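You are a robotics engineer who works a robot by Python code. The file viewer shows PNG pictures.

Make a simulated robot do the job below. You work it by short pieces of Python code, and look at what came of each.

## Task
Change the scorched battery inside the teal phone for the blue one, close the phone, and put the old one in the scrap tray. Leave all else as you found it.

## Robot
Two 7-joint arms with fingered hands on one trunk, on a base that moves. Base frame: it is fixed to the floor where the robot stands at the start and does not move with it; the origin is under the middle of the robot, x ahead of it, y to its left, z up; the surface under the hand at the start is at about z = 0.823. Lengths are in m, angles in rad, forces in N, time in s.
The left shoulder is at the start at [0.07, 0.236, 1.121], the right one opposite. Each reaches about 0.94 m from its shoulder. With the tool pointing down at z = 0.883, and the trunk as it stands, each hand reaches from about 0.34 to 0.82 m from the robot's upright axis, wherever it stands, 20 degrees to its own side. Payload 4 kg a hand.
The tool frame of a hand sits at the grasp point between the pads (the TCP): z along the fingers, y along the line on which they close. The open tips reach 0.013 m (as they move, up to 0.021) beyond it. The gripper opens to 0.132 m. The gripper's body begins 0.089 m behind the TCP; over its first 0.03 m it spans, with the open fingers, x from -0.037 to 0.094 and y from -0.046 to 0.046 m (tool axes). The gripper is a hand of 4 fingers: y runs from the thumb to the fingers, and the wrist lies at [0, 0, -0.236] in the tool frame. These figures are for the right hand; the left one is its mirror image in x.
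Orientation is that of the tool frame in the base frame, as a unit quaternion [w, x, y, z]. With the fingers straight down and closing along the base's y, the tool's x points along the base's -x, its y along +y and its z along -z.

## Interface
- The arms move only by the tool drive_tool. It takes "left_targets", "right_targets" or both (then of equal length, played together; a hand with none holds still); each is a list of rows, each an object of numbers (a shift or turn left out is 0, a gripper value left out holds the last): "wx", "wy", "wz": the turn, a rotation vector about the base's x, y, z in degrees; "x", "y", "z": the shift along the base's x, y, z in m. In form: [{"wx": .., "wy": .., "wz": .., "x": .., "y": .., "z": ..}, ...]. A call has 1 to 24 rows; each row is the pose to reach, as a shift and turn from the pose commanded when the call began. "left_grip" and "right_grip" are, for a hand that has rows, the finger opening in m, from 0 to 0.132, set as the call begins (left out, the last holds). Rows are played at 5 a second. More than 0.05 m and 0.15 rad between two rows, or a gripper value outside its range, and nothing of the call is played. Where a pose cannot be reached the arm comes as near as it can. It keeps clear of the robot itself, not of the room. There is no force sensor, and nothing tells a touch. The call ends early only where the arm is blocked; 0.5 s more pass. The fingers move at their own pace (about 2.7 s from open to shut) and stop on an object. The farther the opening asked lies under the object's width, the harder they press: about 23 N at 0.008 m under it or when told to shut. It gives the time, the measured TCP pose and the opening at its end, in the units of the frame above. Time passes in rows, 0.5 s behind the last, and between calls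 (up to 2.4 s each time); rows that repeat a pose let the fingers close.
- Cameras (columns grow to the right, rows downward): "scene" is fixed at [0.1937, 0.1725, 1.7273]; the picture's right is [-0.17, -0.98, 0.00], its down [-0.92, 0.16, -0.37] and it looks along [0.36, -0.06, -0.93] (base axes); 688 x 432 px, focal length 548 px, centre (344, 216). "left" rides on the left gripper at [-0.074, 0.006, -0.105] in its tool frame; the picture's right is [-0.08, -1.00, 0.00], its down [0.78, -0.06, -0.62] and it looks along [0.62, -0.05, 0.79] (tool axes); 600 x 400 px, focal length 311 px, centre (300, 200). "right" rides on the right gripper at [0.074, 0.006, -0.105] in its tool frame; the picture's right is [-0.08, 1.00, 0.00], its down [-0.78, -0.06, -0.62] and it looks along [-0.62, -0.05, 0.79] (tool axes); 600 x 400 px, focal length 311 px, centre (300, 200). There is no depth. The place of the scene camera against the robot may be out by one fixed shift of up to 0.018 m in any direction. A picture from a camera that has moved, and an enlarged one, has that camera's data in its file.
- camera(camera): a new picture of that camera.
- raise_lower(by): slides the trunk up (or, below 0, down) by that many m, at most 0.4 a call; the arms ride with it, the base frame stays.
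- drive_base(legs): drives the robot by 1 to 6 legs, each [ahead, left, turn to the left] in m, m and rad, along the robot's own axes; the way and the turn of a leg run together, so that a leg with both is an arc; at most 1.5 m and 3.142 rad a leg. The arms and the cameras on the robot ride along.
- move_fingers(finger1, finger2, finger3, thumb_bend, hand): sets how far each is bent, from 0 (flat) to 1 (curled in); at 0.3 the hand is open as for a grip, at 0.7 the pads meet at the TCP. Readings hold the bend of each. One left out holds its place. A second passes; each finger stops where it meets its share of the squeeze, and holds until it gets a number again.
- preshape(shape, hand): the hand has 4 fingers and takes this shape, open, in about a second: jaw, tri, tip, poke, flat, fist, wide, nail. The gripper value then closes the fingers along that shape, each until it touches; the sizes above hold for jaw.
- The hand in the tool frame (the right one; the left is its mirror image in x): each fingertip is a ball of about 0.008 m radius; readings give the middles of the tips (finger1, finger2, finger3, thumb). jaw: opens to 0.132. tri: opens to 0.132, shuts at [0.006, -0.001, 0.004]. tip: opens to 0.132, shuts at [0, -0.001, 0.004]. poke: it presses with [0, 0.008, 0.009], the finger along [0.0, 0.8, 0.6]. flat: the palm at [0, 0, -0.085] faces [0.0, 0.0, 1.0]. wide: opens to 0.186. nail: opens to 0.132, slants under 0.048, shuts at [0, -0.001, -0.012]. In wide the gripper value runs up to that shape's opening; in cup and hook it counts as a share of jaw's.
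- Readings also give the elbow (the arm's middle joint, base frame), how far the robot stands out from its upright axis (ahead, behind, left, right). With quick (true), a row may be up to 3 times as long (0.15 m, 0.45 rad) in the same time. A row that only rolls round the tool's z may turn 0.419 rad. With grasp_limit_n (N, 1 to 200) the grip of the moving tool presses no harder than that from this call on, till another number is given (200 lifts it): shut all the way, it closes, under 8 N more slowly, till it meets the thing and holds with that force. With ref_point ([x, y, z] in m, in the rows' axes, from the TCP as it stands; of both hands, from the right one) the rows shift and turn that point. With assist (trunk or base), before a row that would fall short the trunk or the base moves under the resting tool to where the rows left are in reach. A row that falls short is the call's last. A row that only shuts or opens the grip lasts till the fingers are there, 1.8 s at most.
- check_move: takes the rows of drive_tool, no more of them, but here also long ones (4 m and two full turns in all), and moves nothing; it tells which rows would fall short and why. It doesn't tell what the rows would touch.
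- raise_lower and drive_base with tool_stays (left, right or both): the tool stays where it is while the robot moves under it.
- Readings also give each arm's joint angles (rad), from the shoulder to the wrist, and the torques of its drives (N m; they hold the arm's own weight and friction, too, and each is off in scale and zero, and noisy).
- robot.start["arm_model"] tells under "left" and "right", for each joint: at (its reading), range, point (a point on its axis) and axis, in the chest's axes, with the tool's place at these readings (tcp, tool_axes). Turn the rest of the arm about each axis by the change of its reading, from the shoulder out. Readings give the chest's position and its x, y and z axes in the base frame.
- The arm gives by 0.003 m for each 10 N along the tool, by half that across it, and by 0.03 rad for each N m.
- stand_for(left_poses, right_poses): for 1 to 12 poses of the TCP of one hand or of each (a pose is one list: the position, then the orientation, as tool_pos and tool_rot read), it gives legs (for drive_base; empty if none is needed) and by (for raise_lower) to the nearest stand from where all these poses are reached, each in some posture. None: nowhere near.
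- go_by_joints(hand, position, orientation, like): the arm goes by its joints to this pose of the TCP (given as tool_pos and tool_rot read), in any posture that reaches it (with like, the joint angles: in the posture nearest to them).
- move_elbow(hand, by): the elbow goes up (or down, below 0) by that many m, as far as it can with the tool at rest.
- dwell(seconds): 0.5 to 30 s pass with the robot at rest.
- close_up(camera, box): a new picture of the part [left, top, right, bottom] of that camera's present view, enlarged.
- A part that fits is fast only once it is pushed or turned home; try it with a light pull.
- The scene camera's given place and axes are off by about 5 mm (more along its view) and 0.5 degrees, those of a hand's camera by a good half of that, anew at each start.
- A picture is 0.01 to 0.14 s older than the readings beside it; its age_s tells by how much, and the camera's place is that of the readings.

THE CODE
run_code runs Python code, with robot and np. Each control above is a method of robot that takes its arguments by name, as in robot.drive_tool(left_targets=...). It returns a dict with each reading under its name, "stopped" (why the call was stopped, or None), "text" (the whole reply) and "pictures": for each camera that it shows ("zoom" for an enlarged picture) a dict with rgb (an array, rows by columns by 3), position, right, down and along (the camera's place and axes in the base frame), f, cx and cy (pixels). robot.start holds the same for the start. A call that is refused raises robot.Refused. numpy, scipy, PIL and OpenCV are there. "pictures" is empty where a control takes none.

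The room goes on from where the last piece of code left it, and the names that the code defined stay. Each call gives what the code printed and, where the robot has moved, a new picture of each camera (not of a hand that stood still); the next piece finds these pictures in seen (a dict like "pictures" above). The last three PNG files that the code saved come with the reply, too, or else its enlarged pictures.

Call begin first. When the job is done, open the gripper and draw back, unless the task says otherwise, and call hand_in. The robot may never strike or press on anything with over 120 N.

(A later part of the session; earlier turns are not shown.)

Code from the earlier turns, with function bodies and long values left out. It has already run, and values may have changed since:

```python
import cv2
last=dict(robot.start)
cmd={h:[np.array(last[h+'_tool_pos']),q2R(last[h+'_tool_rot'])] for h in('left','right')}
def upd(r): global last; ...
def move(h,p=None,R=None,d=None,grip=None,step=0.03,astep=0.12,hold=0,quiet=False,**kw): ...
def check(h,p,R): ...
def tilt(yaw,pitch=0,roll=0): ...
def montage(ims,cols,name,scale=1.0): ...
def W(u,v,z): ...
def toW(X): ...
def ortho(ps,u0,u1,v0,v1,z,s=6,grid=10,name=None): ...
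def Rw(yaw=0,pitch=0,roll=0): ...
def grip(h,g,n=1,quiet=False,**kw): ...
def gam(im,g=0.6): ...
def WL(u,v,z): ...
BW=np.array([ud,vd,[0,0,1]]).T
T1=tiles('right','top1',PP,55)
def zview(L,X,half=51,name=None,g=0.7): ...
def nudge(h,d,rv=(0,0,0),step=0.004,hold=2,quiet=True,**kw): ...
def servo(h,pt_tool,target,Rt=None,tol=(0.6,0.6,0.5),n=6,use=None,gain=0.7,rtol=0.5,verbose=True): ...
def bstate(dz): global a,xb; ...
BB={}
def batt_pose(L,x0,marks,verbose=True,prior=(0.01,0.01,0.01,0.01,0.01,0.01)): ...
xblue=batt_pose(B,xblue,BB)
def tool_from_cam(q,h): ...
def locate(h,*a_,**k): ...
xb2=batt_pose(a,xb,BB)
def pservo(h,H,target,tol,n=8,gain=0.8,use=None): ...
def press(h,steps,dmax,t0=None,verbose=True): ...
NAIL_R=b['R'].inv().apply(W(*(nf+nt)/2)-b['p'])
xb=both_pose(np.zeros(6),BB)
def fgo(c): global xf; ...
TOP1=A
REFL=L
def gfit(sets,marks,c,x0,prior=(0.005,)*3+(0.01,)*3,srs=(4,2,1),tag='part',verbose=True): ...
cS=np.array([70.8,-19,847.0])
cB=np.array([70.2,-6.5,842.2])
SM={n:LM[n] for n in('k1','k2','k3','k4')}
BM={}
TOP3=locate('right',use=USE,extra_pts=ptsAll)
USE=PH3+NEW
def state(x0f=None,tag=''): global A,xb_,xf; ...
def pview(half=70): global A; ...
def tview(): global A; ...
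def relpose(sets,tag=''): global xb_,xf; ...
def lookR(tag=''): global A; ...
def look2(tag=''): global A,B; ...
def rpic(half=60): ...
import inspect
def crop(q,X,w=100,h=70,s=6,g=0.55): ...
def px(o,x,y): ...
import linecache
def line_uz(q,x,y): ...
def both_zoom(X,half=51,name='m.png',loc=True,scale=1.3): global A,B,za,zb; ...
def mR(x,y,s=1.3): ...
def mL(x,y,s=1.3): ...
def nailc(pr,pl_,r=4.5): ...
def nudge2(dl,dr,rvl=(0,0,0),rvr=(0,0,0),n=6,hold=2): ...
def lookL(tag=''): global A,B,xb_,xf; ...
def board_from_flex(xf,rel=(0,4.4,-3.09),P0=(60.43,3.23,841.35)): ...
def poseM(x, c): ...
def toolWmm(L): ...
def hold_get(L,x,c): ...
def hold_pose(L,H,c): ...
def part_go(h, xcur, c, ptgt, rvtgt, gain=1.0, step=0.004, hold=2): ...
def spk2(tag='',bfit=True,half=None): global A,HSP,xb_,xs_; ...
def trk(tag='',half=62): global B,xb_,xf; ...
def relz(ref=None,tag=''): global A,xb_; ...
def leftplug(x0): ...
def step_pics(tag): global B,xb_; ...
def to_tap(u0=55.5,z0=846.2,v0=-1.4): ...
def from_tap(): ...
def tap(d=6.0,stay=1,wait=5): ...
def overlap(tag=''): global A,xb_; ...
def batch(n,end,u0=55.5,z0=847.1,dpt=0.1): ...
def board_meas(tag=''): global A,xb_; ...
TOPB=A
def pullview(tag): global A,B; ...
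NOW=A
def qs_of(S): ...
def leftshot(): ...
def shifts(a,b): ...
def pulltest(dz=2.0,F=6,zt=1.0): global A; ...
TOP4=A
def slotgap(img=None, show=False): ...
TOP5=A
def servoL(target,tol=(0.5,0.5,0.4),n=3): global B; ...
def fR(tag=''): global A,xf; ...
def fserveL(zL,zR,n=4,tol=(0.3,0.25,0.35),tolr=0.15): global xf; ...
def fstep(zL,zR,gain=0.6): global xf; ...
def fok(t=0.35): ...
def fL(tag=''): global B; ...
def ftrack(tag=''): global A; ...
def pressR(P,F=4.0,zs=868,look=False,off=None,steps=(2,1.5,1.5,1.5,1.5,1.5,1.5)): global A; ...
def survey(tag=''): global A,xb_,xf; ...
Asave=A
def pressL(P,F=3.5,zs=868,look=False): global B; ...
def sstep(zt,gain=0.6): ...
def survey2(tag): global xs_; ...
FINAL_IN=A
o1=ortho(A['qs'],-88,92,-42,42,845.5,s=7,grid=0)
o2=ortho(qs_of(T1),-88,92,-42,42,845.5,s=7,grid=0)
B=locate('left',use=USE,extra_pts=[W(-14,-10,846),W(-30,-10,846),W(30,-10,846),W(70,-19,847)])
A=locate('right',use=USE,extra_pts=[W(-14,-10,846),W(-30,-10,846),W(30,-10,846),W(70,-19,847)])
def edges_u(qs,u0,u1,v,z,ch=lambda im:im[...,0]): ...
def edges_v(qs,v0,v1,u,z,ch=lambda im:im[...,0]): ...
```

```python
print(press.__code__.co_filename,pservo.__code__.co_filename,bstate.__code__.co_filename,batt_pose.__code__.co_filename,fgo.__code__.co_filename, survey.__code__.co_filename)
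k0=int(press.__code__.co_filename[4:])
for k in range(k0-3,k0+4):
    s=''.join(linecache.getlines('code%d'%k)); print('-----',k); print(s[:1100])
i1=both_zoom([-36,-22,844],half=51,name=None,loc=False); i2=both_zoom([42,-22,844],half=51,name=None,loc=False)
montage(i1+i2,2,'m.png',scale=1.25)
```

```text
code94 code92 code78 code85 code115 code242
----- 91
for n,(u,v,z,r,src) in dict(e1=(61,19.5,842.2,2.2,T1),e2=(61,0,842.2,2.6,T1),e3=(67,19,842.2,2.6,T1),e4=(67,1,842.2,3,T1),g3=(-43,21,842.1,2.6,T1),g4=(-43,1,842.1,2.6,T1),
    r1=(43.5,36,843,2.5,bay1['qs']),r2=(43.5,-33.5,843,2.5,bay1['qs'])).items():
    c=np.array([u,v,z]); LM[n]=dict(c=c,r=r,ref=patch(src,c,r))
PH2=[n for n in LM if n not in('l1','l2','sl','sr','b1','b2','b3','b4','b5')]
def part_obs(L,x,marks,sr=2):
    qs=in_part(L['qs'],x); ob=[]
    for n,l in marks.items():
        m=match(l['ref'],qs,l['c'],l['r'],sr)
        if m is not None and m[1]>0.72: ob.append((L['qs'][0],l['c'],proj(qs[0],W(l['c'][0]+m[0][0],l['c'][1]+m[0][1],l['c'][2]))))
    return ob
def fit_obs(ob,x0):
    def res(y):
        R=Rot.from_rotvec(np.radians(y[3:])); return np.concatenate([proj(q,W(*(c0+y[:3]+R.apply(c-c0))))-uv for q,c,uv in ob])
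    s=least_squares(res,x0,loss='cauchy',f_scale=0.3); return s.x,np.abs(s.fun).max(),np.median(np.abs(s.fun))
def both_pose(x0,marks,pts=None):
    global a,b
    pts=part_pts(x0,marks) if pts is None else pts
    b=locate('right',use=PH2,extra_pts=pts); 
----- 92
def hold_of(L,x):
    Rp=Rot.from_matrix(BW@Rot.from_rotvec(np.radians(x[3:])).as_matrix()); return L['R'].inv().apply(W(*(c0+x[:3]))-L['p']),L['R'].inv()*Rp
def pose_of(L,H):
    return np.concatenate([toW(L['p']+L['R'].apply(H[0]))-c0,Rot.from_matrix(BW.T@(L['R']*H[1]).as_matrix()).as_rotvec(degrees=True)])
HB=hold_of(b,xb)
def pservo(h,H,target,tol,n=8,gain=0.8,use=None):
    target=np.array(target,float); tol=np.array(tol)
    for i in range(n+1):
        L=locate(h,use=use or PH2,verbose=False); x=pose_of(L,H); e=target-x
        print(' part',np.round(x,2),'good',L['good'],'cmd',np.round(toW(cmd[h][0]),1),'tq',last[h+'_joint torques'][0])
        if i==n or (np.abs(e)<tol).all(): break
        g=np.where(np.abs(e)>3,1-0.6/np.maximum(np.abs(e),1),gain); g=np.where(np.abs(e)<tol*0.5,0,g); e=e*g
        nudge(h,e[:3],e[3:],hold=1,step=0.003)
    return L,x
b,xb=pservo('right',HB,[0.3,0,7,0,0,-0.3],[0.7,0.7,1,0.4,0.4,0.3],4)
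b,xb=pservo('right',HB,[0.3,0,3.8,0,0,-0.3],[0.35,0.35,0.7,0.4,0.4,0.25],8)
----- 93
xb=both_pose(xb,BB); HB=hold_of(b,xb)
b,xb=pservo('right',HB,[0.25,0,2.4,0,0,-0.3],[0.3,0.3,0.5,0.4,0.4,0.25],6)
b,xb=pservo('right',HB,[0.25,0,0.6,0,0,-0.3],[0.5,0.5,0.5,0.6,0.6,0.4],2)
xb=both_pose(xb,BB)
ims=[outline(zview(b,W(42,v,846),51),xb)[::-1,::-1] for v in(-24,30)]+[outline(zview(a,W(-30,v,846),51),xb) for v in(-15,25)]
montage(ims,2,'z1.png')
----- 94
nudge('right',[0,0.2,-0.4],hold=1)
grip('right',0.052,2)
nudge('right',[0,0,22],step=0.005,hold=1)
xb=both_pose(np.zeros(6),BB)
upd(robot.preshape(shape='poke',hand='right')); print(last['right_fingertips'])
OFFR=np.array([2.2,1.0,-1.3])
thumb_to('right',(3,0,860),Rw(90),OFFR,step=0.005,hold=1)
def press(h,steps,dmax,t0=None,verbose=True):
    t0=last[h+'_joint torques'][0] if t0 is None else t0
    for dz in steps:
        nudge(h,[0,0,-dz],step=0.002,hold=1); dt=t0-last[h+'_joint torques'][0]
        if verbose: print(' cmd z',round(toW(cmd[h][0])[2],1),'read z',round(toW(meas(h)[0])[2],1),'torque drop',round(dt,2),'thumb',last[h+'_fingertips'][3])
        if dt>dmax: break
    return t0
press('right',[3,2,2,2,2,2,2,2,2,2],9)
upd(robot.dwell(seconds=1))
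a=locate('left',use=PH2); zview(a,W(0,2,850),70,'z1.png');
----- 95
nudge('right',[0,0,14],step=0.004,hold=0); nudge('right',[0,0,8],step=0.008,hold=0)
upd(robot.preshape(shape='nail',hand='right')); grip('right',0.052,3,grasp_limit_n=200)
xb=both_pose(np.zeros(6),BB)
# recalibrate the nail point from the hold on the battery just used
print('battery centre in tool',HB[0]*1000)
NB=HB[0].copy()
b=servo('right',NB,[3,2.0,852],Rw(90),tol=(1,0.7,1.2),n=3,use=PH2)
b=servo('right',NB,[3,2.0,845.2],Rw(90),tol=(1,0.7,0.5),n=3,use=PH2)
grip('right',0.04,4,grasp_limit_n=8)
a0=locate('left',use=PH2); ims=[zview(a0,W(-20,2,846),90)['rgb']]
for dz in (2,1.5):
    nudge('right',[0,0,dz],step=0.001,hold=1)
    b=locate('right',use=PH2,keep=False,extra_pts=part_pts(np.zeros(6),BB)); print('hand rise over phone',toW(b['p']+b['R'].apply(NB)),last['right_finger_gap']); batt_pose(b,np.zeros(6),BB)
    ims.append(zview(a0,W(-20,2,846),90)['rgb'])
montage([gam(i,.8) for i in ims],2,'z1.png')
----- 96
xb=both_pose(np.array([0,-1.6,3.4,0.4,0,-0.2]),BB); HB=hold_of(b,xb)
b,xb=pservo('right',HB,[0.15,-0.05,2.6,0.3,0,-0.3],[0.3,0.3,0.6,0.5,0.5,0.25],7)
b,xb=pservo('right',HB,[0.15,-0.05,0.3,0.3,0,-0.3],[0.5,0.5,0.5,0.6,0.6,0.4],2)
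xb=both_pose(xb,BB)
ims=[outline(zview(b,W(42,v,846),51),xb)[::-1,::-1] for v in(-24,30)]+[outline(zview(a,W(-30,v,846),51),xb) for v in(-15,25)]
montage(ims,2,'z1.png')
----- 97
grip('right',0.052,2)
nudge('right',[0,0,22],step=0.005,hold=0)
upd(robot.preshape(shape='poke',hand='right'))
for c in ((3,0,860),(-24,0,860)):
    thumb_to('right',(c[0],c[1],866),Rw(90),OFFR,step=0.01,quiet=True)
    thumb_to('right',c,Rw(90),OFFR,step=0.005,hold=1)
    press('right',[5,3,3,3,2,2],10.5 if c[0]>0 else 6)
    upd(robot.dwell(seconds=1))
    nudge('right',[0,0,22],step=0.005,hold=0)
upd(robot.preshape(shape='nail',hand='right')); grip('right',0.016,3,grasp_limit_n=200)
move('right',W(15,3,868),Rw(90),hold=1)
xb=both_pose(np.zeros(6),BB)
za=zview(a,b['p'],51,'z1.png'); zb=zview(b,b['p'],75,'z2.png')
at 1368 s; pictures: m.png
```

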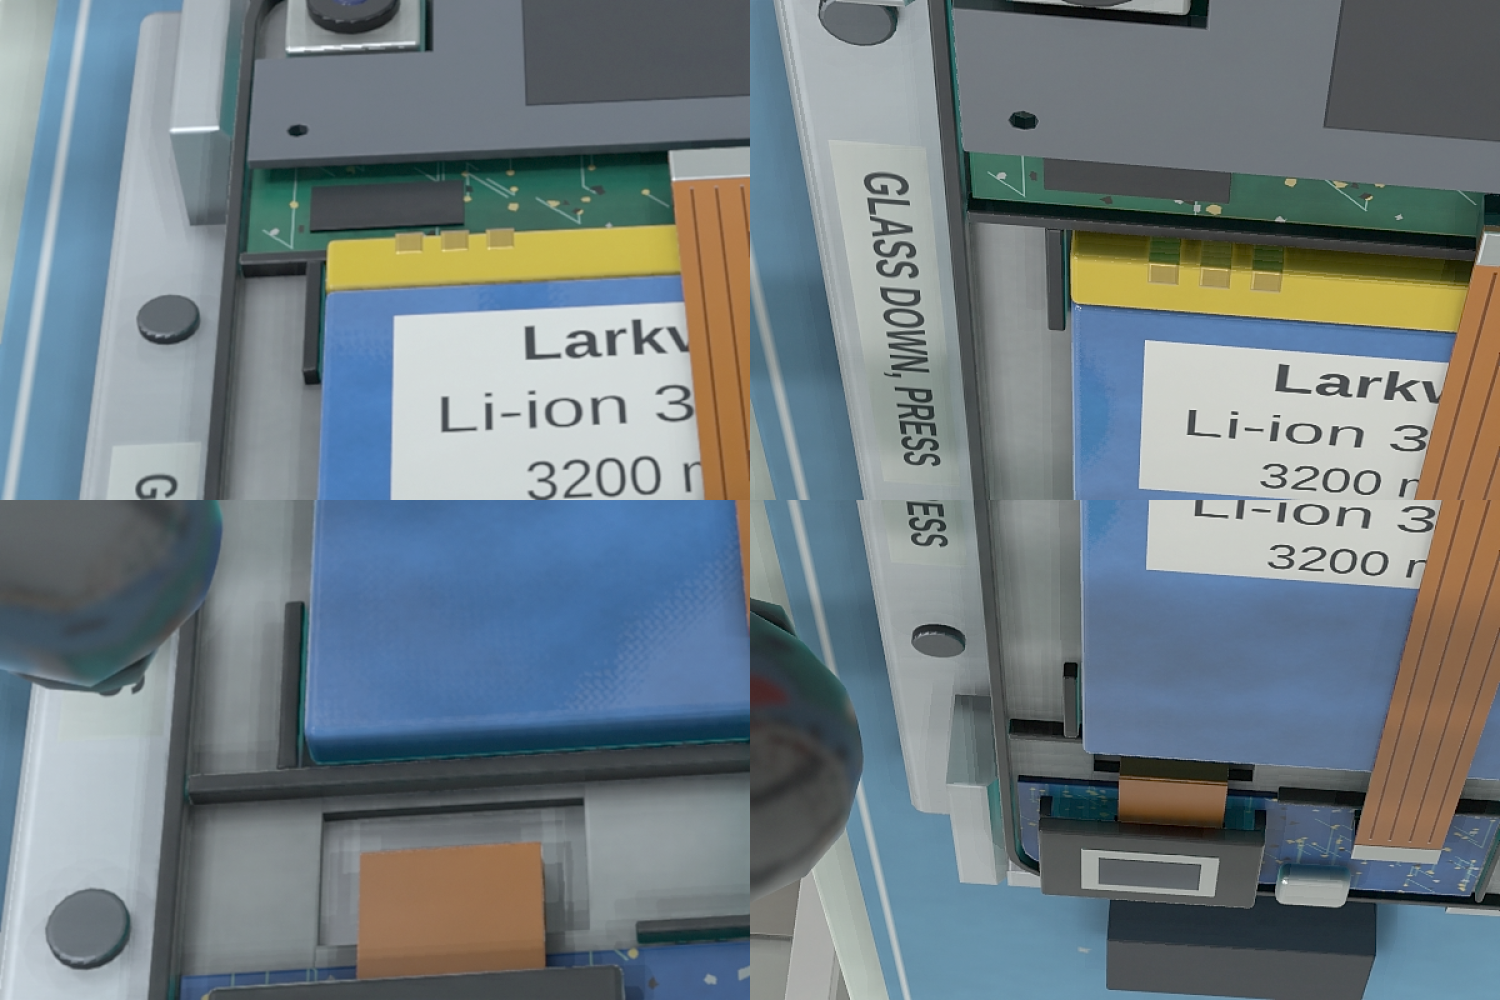

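```python
cands={}
for k,v in list(globals().items()):
    if isinstance(v,dict) and 'qs' in v: cands[k]=v['qs']
    elif isinstance(v,list) and v and isinstance(v[0],dict) and 'rgb' in v[0] and 'position' in v[0]: cands[k]=v
for k,q in cands.items():
    try:
        c=toW(q[0]['position']); pc_=ortho(q,10,20,-20,-10,845.5,s=3,grid=0).reshape(-1,3).mean(0)
        print(k,'cam',np.round(c),'colour',np.round(pc_),'label R',round(edges_u(q,-4,3,22,845.6),2),round(edges_u(q,-4,3,-17,845.6),2),'label L',round(edges_u(q,-28,-23,22,845.6),2),round(edges_u(q,-28,-23,-17,845.6),2),'v',round(edges_v(q,23,28,-3.5,845.6),2))
    except Exception as ex: print(k,'err',ex)
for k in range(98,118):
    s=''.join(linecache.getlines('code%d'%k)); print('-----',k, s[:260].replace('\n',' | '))
```

```text
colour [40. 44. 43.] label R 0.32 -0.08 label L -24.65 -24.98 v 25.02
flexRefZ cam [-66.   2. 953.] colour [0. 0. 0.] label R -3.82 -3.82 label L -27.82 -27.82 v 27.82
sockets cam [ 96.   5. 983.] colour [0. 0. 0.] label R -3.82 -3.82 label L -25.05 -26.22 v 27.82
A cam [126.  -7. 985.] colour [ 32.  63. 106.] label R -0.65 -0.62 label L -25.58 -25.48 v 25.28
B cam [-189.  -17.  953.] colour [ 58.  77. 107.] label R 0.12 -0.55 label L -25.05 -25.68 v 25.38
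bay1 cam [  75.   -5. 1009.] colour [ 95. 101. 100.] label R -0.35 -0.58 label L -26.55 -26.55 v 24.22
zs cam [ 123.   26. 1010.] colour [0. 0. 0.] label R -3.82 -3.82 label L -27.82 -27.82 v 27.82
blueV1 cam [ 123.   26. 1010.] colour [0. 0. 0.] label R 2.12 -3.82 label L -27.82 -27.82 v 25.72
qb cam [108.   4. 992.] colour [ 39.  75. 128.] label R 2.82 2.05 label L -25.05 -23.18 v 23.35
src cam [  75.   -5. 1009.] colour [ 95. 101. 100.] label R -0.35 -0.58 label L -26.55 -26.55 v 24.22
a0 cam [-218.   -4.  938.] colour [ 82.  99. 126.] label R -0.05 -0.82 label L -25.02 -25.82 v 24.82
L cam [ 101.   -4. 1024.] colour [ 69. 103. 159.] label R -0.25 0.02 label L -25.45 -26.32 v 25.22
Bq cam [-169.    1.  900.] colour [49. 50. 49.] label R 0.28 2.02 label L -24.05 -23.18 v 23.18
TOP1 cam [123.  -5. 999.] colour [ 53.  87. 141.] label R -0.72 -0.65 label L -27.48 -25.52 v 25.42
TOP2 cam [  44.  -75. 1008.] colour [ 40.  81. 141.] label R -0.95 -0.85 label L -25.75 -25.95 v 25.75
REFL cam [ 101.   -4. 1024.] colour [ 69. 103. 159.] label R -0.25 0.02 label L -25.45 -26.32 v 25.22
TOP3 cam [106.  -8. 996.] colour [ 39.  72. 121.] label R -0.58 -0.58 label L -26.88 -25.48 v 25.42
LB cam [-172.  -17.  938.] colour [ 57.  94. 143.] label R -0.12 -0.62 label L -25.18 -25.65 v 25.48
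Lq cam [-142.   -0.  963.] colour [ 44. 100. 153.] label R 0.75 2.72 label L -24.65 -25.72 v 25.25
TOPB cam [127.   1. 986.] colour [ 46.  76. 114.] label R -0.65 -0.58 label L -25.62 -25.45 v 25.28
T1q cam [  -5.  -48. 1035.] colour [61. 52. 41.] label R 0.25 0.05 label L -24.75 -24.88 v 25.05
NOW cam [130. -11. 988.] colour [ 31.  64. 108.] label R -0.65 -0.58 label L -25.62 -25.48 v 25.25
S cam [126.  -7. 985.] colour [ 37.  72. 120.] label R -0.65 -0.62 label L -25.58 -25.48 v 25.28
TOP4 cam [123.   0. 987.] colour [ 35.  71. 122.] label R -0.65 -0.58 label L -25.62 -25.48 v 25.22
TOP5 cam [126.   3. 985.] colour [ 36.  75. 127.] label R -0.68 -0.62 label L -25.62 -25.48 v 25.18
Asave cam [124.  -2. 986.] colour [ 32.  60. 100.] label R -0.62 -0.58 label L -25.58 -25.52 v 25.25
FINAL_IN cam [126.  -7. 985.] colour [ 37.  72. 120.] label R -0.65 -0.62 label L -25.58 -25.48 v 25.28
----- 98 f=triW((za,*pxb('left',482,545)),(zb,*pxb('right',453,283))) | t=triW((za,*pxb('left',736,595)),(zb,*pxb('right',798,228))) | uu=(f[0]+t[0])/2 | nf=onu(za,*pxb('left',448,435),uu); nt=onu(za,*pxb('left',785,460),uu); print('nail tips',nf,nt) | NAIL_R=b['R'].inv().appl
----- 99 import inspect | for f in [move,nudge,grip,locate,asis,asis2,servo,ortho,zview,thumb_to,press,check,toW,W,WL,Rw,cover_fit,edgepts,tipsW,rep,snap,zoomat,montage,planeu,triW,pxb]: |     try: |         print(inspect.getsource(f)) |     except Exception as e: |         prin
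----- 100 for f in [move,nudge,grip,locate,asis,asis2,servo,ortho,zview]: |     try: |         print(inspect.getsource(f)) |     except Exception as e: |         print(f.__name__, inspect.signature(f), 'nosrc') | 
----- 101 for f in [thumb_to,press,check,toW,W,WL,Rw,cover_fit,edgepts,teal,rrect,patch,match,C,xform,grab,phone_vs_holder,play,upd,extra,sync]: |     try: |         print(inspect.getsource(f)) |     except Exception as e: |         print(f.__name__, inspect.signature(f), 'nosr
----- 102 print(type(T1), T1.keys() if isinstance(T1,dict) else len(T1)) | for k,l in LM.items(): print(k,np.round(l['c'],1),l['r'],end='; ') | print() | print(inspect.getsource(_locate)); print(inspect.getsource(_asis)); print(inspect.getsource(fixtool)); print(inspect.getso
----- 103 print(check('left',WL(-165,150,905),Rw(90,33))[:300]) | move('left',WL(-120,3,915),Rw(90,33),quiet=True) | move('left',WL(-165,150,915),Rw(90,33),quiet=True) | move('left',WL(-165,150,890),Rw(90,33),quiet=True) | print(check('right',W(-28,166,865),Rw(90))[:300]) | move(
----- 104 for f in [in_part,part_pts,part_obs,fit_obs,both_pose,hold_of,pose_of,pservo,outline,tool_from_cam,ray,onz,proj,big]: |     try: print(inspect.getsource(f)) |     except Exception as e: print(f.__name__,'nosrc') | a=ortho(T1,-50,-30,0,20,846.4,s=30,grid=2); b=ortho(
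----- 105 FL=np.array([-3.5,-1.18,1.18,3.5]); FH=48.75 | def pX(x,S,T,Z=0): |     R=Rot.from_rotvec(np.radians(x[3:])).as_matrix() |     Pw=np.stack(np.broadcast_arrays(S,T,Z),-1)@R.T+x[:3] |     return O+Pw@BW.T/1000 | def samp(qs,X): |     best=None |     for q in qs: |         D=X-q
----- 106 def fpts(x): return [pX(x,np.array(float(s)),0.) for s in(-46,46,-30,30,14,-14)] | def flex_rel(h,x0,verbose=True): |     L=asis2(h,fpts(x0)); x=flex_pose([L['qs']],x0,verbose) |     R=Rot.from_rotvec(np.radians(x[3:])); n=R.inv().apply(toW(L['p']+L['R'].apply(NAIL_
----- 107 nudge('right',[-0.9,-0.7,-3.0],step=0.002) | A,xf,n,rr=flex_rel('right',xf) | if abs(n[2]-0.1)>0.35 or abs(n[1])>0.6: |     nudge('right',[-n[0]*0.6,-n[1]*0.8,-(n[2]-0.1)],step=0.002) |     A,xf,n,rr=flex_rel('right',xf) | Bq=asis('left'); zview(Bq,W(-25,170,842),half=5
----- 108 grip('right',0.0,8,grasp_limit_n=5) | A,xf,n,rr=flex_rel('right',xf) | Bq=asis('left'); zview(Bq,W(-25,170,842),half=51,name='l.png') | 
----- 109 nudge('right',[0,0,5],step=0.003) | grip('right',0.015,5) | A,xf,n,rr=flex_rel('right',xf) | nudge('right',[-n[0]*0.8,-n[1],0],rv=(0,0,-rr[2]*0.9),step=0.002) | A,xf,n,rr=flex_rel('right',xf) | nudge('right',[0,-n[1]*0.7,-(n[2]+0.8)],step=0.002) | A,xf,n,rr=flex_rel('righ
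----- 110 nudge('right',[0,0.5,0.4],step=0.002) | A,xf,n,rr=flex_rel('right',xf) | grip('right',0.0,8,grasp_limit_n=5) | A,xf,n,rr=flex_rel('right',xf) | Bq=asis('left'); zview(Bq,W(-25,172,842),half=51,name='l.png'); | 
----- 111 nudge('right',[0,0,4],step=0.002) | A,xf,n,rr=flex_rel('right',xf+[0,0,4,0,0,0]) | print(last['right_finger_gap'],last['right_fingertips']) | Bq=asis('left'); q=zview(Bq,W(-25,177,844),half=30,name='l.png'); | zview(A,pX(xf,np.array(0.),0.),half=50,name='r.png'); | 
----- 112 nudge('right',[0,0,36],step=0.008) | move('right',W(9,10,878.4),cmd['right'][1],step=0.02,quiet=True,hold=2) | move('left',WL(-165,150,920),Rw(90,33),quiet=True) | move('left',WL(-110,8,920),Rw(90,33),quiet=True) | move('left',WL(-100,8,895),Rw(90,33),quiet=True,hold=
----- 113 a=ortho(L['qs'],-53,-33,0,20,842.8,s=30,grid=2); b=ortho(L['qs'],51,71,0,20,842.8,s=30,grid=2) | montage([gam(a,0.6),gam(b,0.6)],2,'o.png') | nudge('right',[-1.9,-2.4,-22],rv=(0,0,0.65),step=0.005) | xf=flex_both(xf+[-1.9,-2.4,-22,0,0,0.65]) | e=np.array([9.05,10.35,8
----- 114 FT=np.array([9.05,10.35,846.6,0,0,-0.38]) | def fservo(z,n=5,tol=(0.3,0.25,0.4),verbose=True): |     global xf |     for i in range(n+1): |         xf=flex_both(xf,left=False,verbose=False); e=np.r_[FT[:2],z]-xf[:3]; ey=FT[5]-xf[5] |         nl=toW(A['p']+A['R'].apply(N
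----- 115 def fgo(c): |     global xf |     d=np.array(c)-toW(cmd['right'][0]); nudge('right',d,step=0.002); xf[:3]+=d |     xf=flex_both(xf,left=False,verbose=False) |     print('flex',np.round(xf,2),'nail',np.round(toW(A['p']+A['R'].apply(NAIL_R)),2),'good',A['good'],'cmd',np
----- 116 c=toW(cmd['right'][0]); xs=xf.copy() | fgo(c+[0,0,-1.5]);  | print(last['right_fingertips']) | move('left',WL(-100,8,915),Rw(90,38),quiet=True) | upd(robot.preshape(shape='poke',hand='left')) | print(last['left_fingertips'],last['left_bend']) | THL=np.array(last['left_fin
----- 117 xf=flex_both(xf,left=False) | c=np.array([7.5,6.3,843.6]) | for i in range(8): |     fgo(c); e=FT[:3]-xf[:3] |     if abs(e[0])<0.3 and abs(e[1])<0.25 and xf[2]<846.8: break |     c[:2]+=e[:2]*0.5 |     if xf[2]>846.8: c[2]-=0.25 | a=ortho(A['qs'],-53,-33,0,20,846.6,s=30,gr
at 1368 s; pictures: none, as the robot has not moved
```

```python
ims=[]
for S in (T1,REFL,TOP3,FINAL_IN):
    q=qs_of(S); a_=ortho(q,-42,4,14,36,845.6,s=18,grid=2); b_=ortho(q,30,48,14,36,845.6,s=18,grid=2)
    ims.append(gam(np.concatenate([a_,b_],1),0.7))
montage(ims,1,'m.png',scale=0.9)
for nm,S in (('REFL',REFL),('TOP3',TOP3),('FINAL',FINAL_IN)):
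    L_=S if isinstance(S,dict) else dict(qs=S); print(nm,end=' '); batt_pose(L_,np.zeros(6),BB,prior=(0.01,0.01,10,10,10,0.01))
```

```text
REFL battery 10 [-0.5   0.12 -0.   -0.   -0.   -0.01] res 0.32
TOP3 battery 8 [-0.64  0.4  -0.    0.   -0.   -0.09] res 0.57
FINAL battery 7 [-0.68  0.27 -0.    0.   -0.    0.01] res 0.49
at 1368 s; pictures: m.png
```

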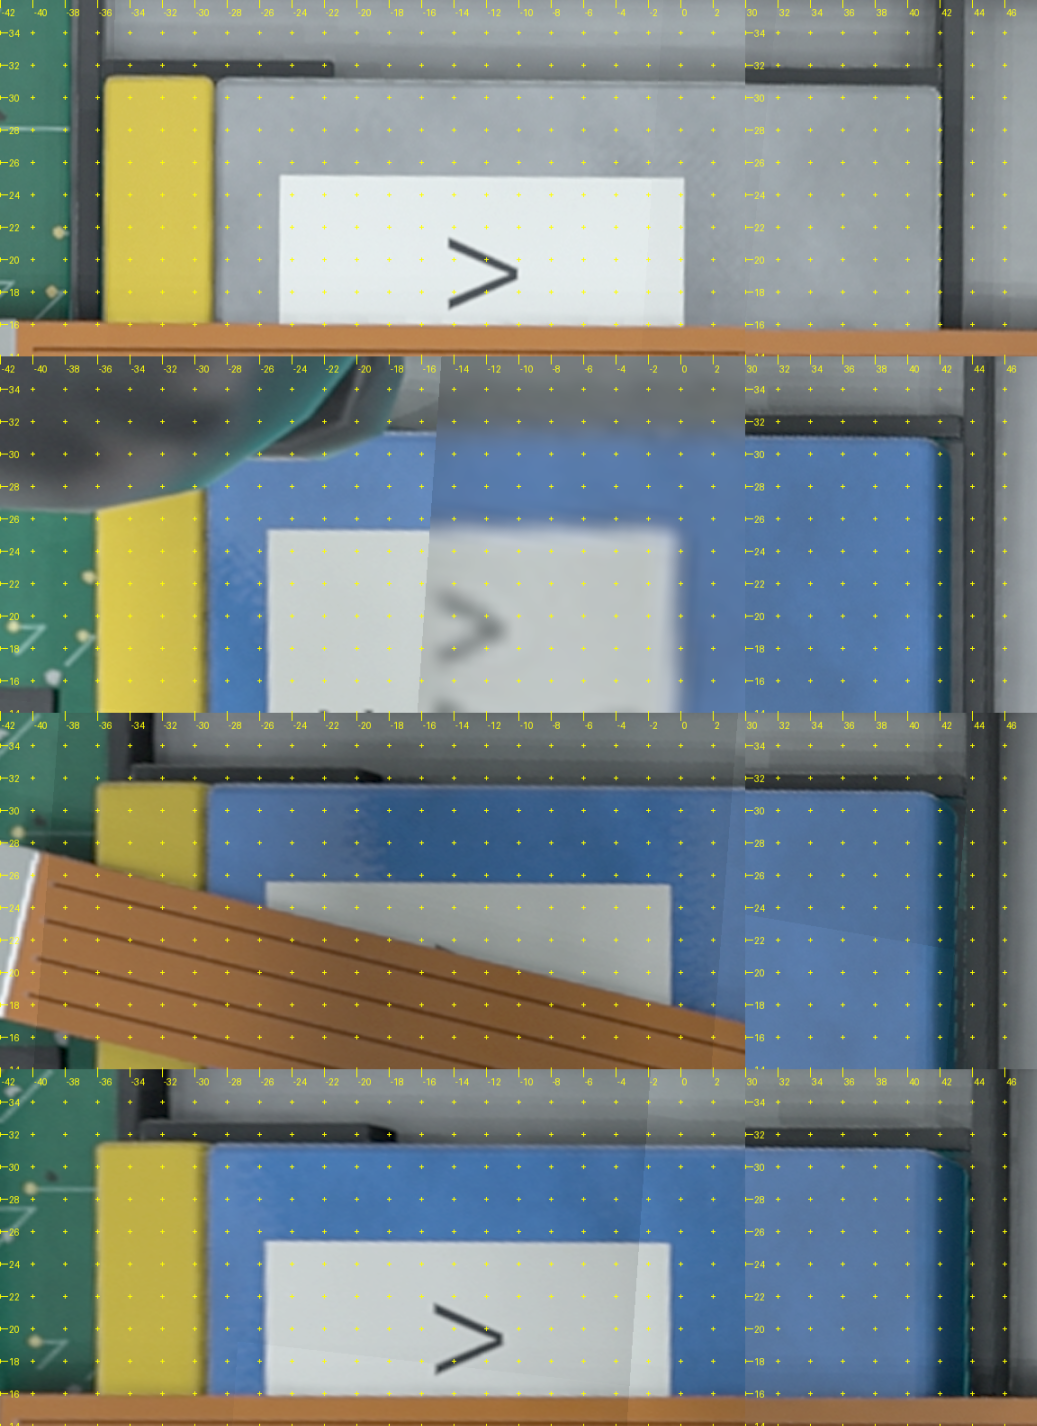

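```python
q=qs_of(T1)[0]; print([k for k in q.keys()], len(qs_of(T1)), q['f'])
for h in ('left','right'):
    p_,R_=tool_from_cam(q,h); print(h,np.round(toW(p_),1),np.round(np.degrees(BW.T@(R_*Rw(90).inv()).as_rotvec()),1))
print(np.round(BW.T@q['along'],2),np.round(BW.T@q['right'],2))
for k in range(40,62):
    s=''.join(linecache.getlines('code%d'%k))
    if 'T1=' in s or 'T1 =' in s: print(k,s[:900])
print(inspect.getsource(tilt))
```

```text
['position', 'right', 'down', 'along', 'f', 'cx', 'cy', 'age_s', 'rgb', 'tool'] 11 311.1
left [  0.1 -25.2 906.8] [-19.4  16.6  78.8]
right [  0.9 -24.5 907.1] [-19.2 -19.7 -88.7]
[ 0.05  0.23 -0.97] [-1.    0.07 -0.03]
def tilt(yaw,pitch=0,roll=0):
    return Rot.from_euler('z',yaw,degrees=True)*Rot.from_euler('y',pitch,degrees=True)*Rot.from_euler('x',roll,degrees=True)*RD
at 1368 s; pictures: none, as the robot has not moved
```

```python
move('left',WL(-100,-10,930),Rw(90,28),quiet=True,step=0.02)
move('left',WL(-210,-10,940),Rw(90,28),quiet=True,step=0.03)
grip('right',0.11,1,quiet=True)
print(check('right',W(-15,0,895),Rw(90,-22))[:300])
move('right',W(20,0,900),Rw(90,-10),quiet=True,step=0.015)
move('right',W(-15,0,895),Rw(90,-22),quiet=True,step=0.015,hold=4)
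A=locate('right',use=USE,extra_pts=[W(-30,22,846),W(-10,22,846),W(-30,-17,846),W(-10,-17,846),W(40,22,846),W(40,-17,846)]); VERT=A
q=A['qs']; print('cam',np.round(toW(q[0]['position'])))
print('label R',round(edges_u(q,-4,3,22,845.6),2),round(edges_u(q,-4,3,-17,845.6),2),'label L',round(edges_u(q,-28,-23,22,845.6),2),round(edges_u(q,-28,-23,-17,845.6),2))
batt_pose(A,np.zeros(6),BB,prior=(0.01,0.01,10,10,10,0.01))
ims=[]
for S in (T1,VERT):
    q=qs_of(S); a_=ortho(q,-42,4,14,36,845.6,s=18,grid=2); b_=ortho(q,30,48,14,36,845.6,s=18,grid=2)
    ims.append(gam(np.concatenate([a_,b_],1),0.6))
montage(ims,1,'m.png',scale=1.2)
```

```text
every row is in reach
right fingertips at the last pose, as now bent (base frame): [[0.378, 0.131, 0.897], [0.424, 0.148, 0.89], [0.39, 0.172, 0.915], [0.548, 0.116, 0.892]]
right n 18 good 17 TCP(P) [-16.73   1.54 894.02] minus reading [ 0.75  1.81 -0.58] rot [ 0.44 -0.63  0.02]
cam [ 93.  -2. 967.]
label R -0.58 -0.55 label L -25.55 -25.45
battery 7 [-0.63  0.39 -0.   -0.   -0.    0.01] res 0.74
at 1374 s; pictures: scene, right, left, m.png
```

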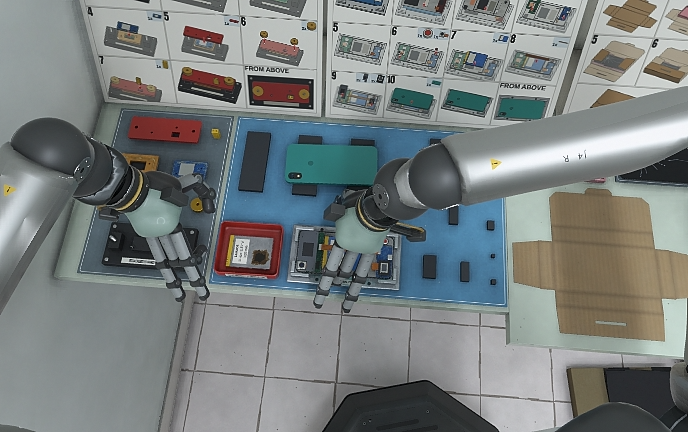

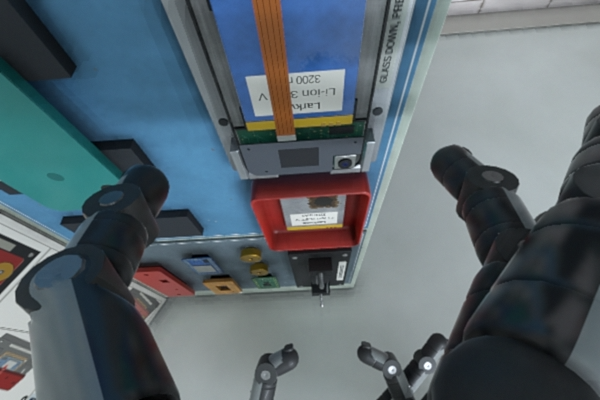

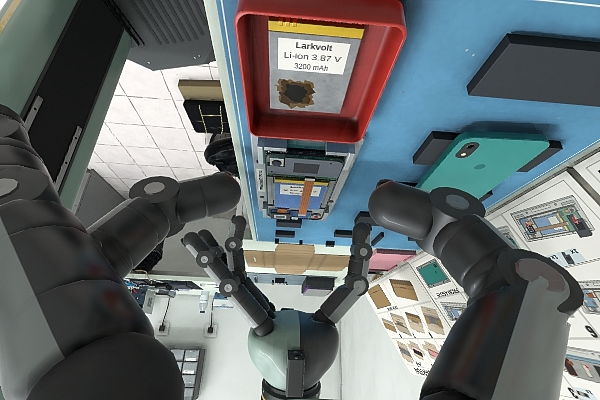

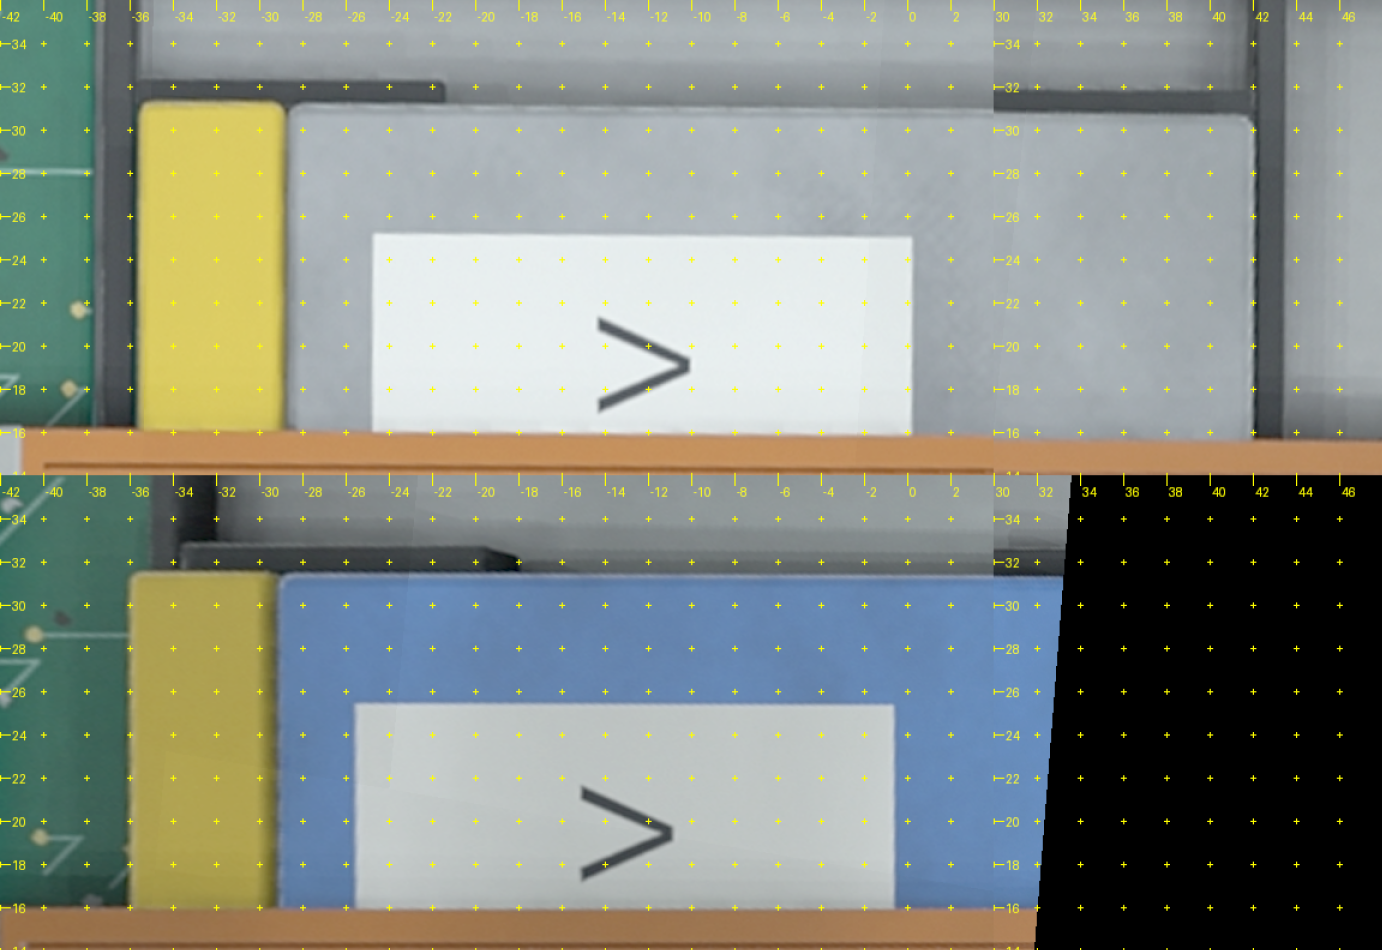

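```python
print(check('right',W(-15,0,895),Rw(90,28))[:200])
move('right',W(-15,0,895),Rw(90,28),quiet=True,step=0.015,hold=4)
A=locate('right',use=USE,extra_pts=[W(-30,22,846),W(-10,22,846),W(-30,-17,846),W(-10,-17,846),W(40,22,846),W(40,-17,846)]); VERT=A
q=A['qs']; print('cam',np.round(toW(q[0]['position'])))
print('label R',round(edges_u(q,-4,3,22,845.6),2),round(edges_u(q,-4,3,-17,845.6),2),'label L',round(edges_u(q,-28,-23,22,845.6),2),round(edges_u(q,-28,-23,-17,845.6),2))
batt_pose(A,np.zeros(6),BB,prior=(0.01,0.01,10,10,10,0.01))
ims=[]
for S in (T1,VERT):
    q=qs_of(S); a_=ortho(q,-42,4,14,36,845.6,s=18,grid=2); b_=ortho(q,30,48,14,36,845.6,s=18,grid=2)
    ims.append(gam(np.concatenate([a_,b_],1),0.6))
montage(ims,1,'m.png',scale=1.2)
```

```text
right hand would fall short: row 3 (row 3: the arm would meet the robot's body; short by 0.001 m and 0.279 rad; no clear posture reaches the last pose from here; it does with the base 0.071 m ahead an
NOTE: right hand out of reach, approached as far as the arm can: row 6 (row 6: the arm would meet the robot's body; short by 0.001 m and 0.07 rad)
STOP right t 1375.5 pos [0.4855 0.1312 0.8958] err mm [ 2.5 -0.1  0.8] rot err [16.45 -4.1   0.34] gap 0.1079 stop None
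Traceback (most recent call last):
  File "code257", line 2, in <module>
    move('right',W(-15,0,895),Rw(90,28),quiet=True,step=0.015,hold=4)
    ~~~~^^^^^^^^^^^^^^^^^^^^^^^^^^^^^^^^^^^^^^^^^^^^^^^^^^^^^^^^^^^^^
  File "code4", line 45, in move
    return play(h,poses,grip,quiet,**kw)
  File "code10", line 19, in play
    report(h,'STOP'); sync(h); raise RuntimeError('stopped: '+str(r['stopped'])+ex)
                               ^^^^^^^^^^^^^^^^^^^^^^^^^^^^^^^^^^^^^^^^^^^^^^^^^^^^
RuntimeError: stopped: Noneright hand out of reach, approached as far as the arm can: row 6 (row 6: the arm would meet the robot's body; short by 0.001 m and 0.07 rad)
at 1375 s; pictures: scene, right
```

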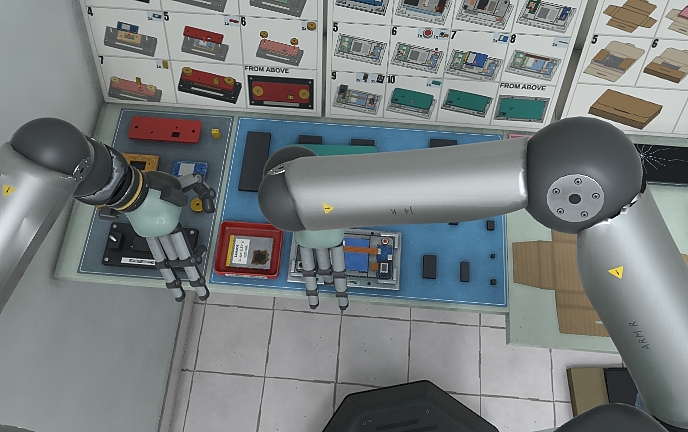

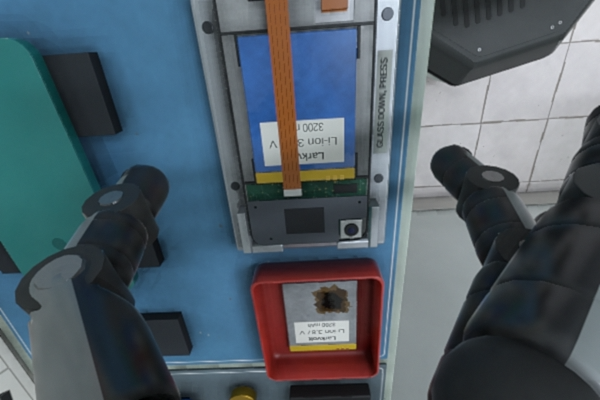

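```python
upd(robot.dwell(seconds=0.6))
A=locate('right',use=USE,extra_pts=[W(-30,22,846),W(-10,22,846),W(-30,-17,846),W(-10,-17,846),W(40,22,846),W(40,-17,846)]); VERT=A
q=A['qs']; print('cam',np.round(toW(q[0]['position'])))
print('label R',round(edges_u(q,-4,3,22,845.6),2),round(edges_u(q,-4,3,-17,845.6),2),'label L',round(edges_u(q,-28,-23,22,845.6),2),round(edges_u(q,-28,-23,-17,845.6),2))
batt_pose(A,np.zeros(6),BB,prior=(0.01,0.01,10,10,10,0.01))
ims=[]
for S in (T1,VERT):
    q=qs_of(S); a_=ortho(q,-42,4,14,36,845.6,s=18,grid=2); b_=ortho(q,30,48,14,36,845.6,s=18,grid=2)
    ims.append(gam(np.concatenate([a_,b_],1),0.6))
montage(ims,1,'m.png',scale=1.2)
```

```text
right n 22 good 18 TCP(P) [-14.67   3.98 896.51] minus reading [1.33 1.6  0.71] rot [ 0.61 -0.64 -0.03]
cam [  37.   -3. 1015.]
label R -0.45 -0.58 label L -25.42 -25.48
battery 7 [-0.57  0.29 -0.   -0.   -0.   -0.2 ] res 0.53
at 1376 s; pictures: scene, m.png
```

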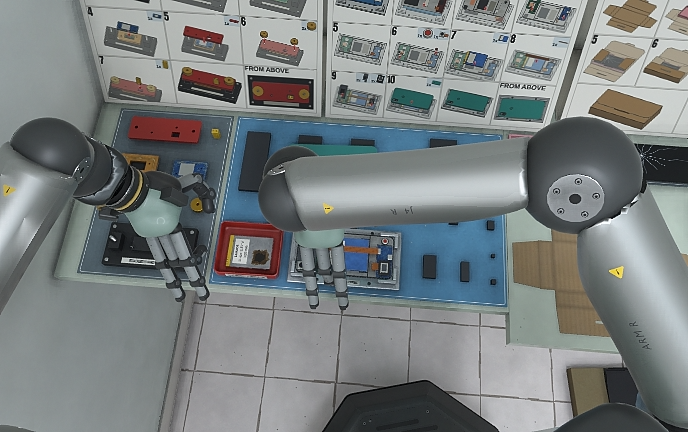

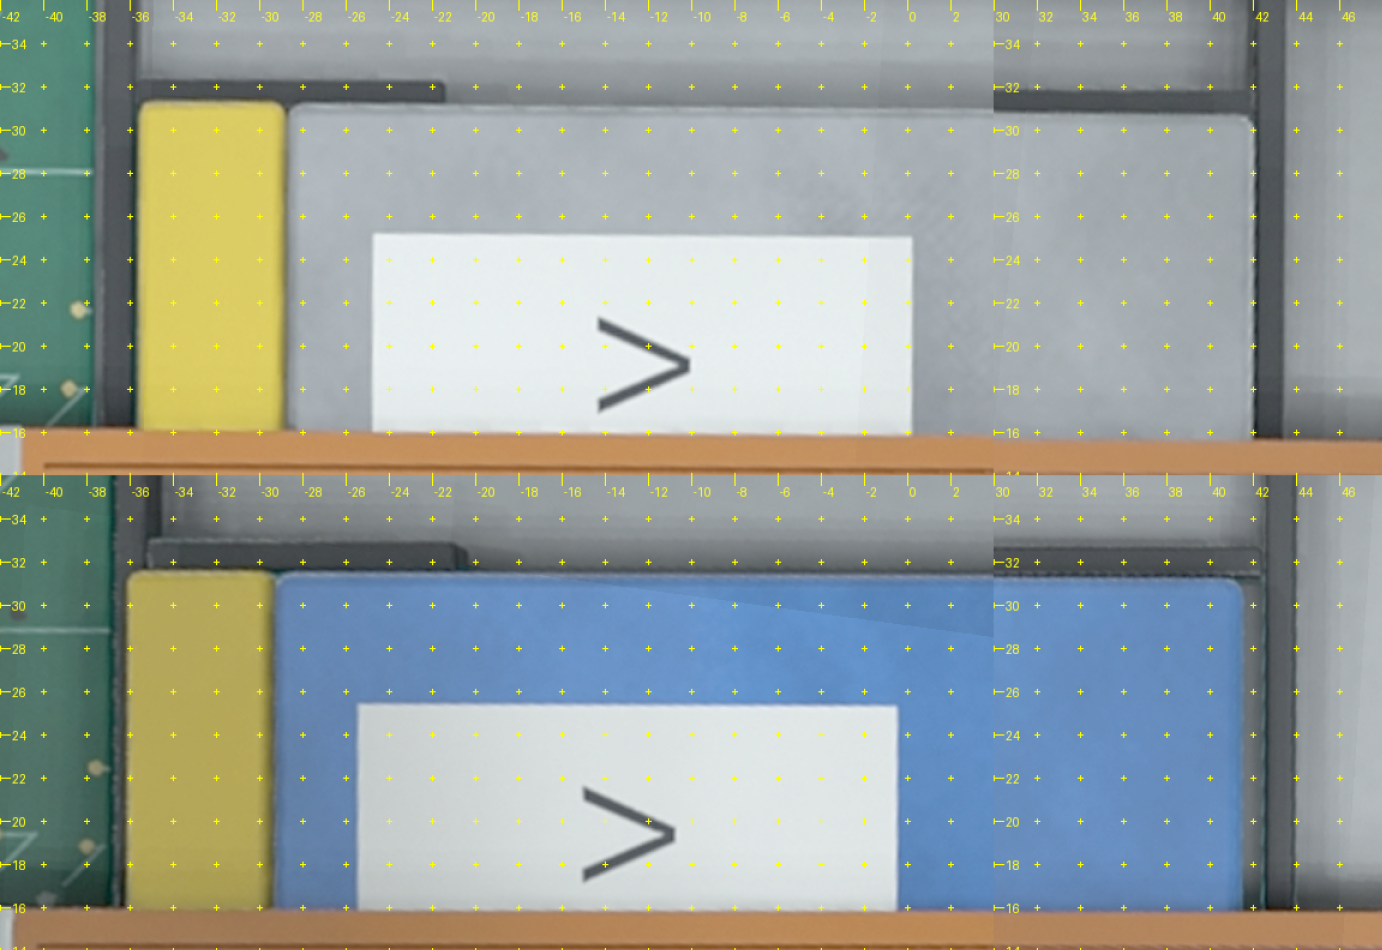

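```python
move('right',W(-5,10,890),Rw(90),quiet=True,step=0.01)
print(check('right',W(-45,21,841),Rw(90))[:150])
grip('right',0.0,8,quiet=True,grasp_limit_n=5)
move('right',W(-43,21,868),Rw(90),quiet=True,step=0.01)
move('right',W(-43,21,848),Rw(90),quiet=True,step=0.006,hold=2)
def bat(tag=''):
    global A
    A=locate('right',use=USE,extra_pts=[W(-10,-17,846),W(-22,-17,846),W(-10,22,846),W(-22,22,846)],verbose=False); q=A['qs']
    print(tag,'nail',np.round(toW(A['p']+A['R'].apply(NAIL_R)),2),'lm',A['good'],'label R',round(edges_u(q,-4,3,22,845.6),2),round(edges_u(q,-4,3,-17,845.6),2),'label L',round(edges_u(q,-28,-23,-17,845.6),2),'v',round(edges_v(q,-23,-18,-24,845.6),2),'cmd',np.round(toW(cmd['right'][0]),1),'tq',last['right_joint torques'])
bat('above')
A=servo('right',NAIL_R,[-41.8,26,848],None,tol=(0.6,1.2,1.0),n=3,use=USE); bat('over')
zview(A,W(-38,24,845),half=60,name='r.png');
```

```text
every row is in reach
right fingertips at the last pose, as now bent (base frame): [[0.404, 0.159, 0.853], [0.449, 0.171, 0.836], [0.417, 0.203, 0.853
above nail [-42.93  24.19 848.02] lm 8 label R -0.55 -0.58 label L -25.48 v -20.18 cmd [-43.  21. 848.] tq [21.47, 5.91, 6.52, -3.55, -0.18, 0.01, -0.07]
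 servo [-42.93  24.19 848.02] rot err [0. 0. 0.] cmd [-43.  21. 848.]
 servo [-42.52  24.88 848.26] rot err [0. 0. 0.] cmd [-42.2  22.3 848. ]
 servo [-41.82  26.52 848.47] rot err [0. 0. 0.] cmd [-41.7  23.1 848. ]
over nail [-41.82  26.52 848.47] lm 8 label R -0.55 -0.58 label L -25.48 v -20.22 cmd [-41.7  23.1 848. ] tq [21.4, 6.09, 6.26, -3.35, -0.11, -0.1, -0.07]
at 1387 s; pictures: scene, right, r.png
```

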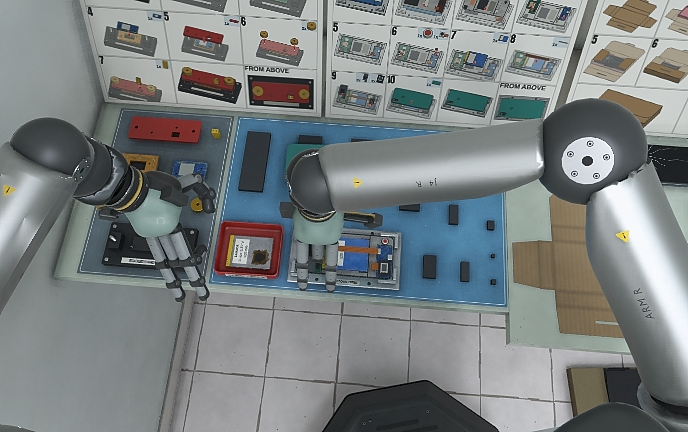

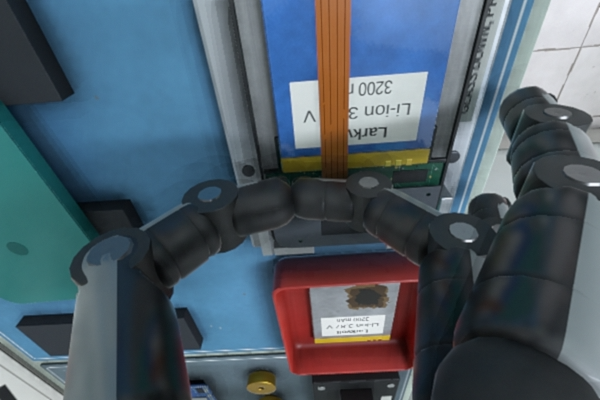

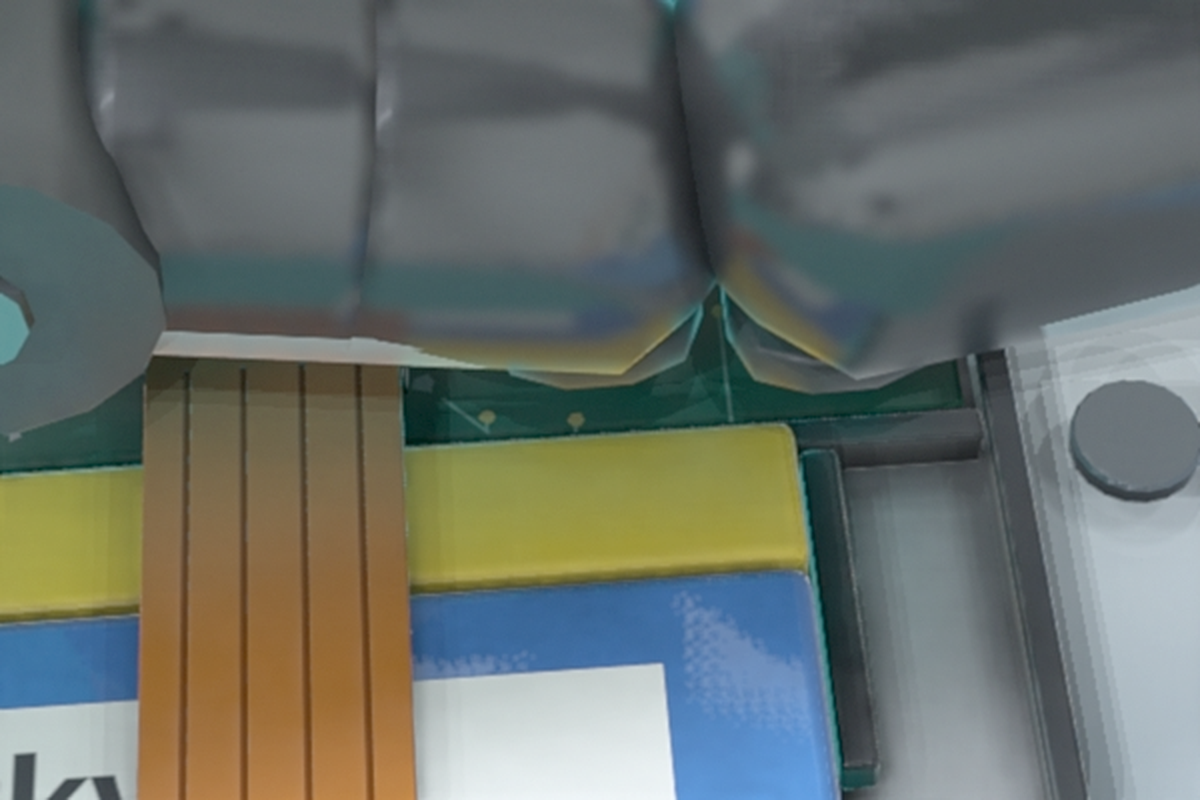

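```python
nudge('right',[0,0,12],step=0.005,hold=0)
move('right',W(12,-12,860),Rw(90),quiet=True,step=0.01)
move('right',W(12,-12,847),Rw(90),quiet=True,step=0.005,hold=2)
def bat(tag=''):
    global A
    A=locate('right',use=USE,extra_pts=[W(-22,-17,846),W(-22,22,846),W(52,-17,844),W(40,22,846)],verbose=False); q=A['qs']
    im=ortho(q,51,54,-28,-5,844.5,s=30,grid=0).astype(float); o=(im[...,0]-im[...,2]).mean(1); vv=-5-(np.arange(len(o))+0.5)/30; idx=np.where(o>o.max()*0.5)[0]
    print(tag,'nail',np.round(toW(A['p']+A['R'].apply(NAIL_R)),2),'lm',A['good'],'label L',round(edges_u(q,-28,-23,22,845.6),2),round(edges_u(q,-28,-23,-17,845.6),2),'v',round(edges_v(q,-23,-18,-24,845.6),2),'yellow',round(edges_u(q,-38,-33,22,845.6),2),round(edges_u(q,-38,-33,-3,845.6),2),'tab',round(vv[idx[0]],2),'cmd',np.round(toW(cmd['right'][0]),1),'tq',last['right_joint torques'][:5])
bat('above'); t0=last['right_joint torques'][0]
z_=toW(A['p']+A['R'].apply(NAIL_R))[2]
nudge('right',[0,0,845.6-z_-0.2],step=0.001,hold=2); bat('touch')
nudge('right',[0,0,-0.9],step=0.001,hold=2); bat('rest')
```

```text
above nail [ 13.89 -10.89 847.5 ] lm 18 label L -25.55 -25.45 v -20.42 yellow -35.98 -35.88 tab -10.68 cmd [ 12. -12. 847.] tq [20.27, 5.32, 6.97, -2.64, -0.21]
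touch nail [ 13.78 -10.25 845.58] lm 18 label L -25.55 -25.45 v -20.42 yellow -35.95 -35.88 tab -10.72 cmd [ 12.  -12.  844.9] tq [19.61, 4.22, 6.53, -2.43, -0.17]
rest nail [ 13.76 -10.31 845.59] lm 18 label L -25.55 -25.42 v -20.45 yellow -35.98 -35.88 tab -10.68 cmd [ 12. -12. 844.] tq [19.11, 3.67, 6.61, -2.35, -0.06]
at 1393 s; pictures: scene, right, 10465_zoom.png, 10466_zoom.png, 10467_zoom.png
```

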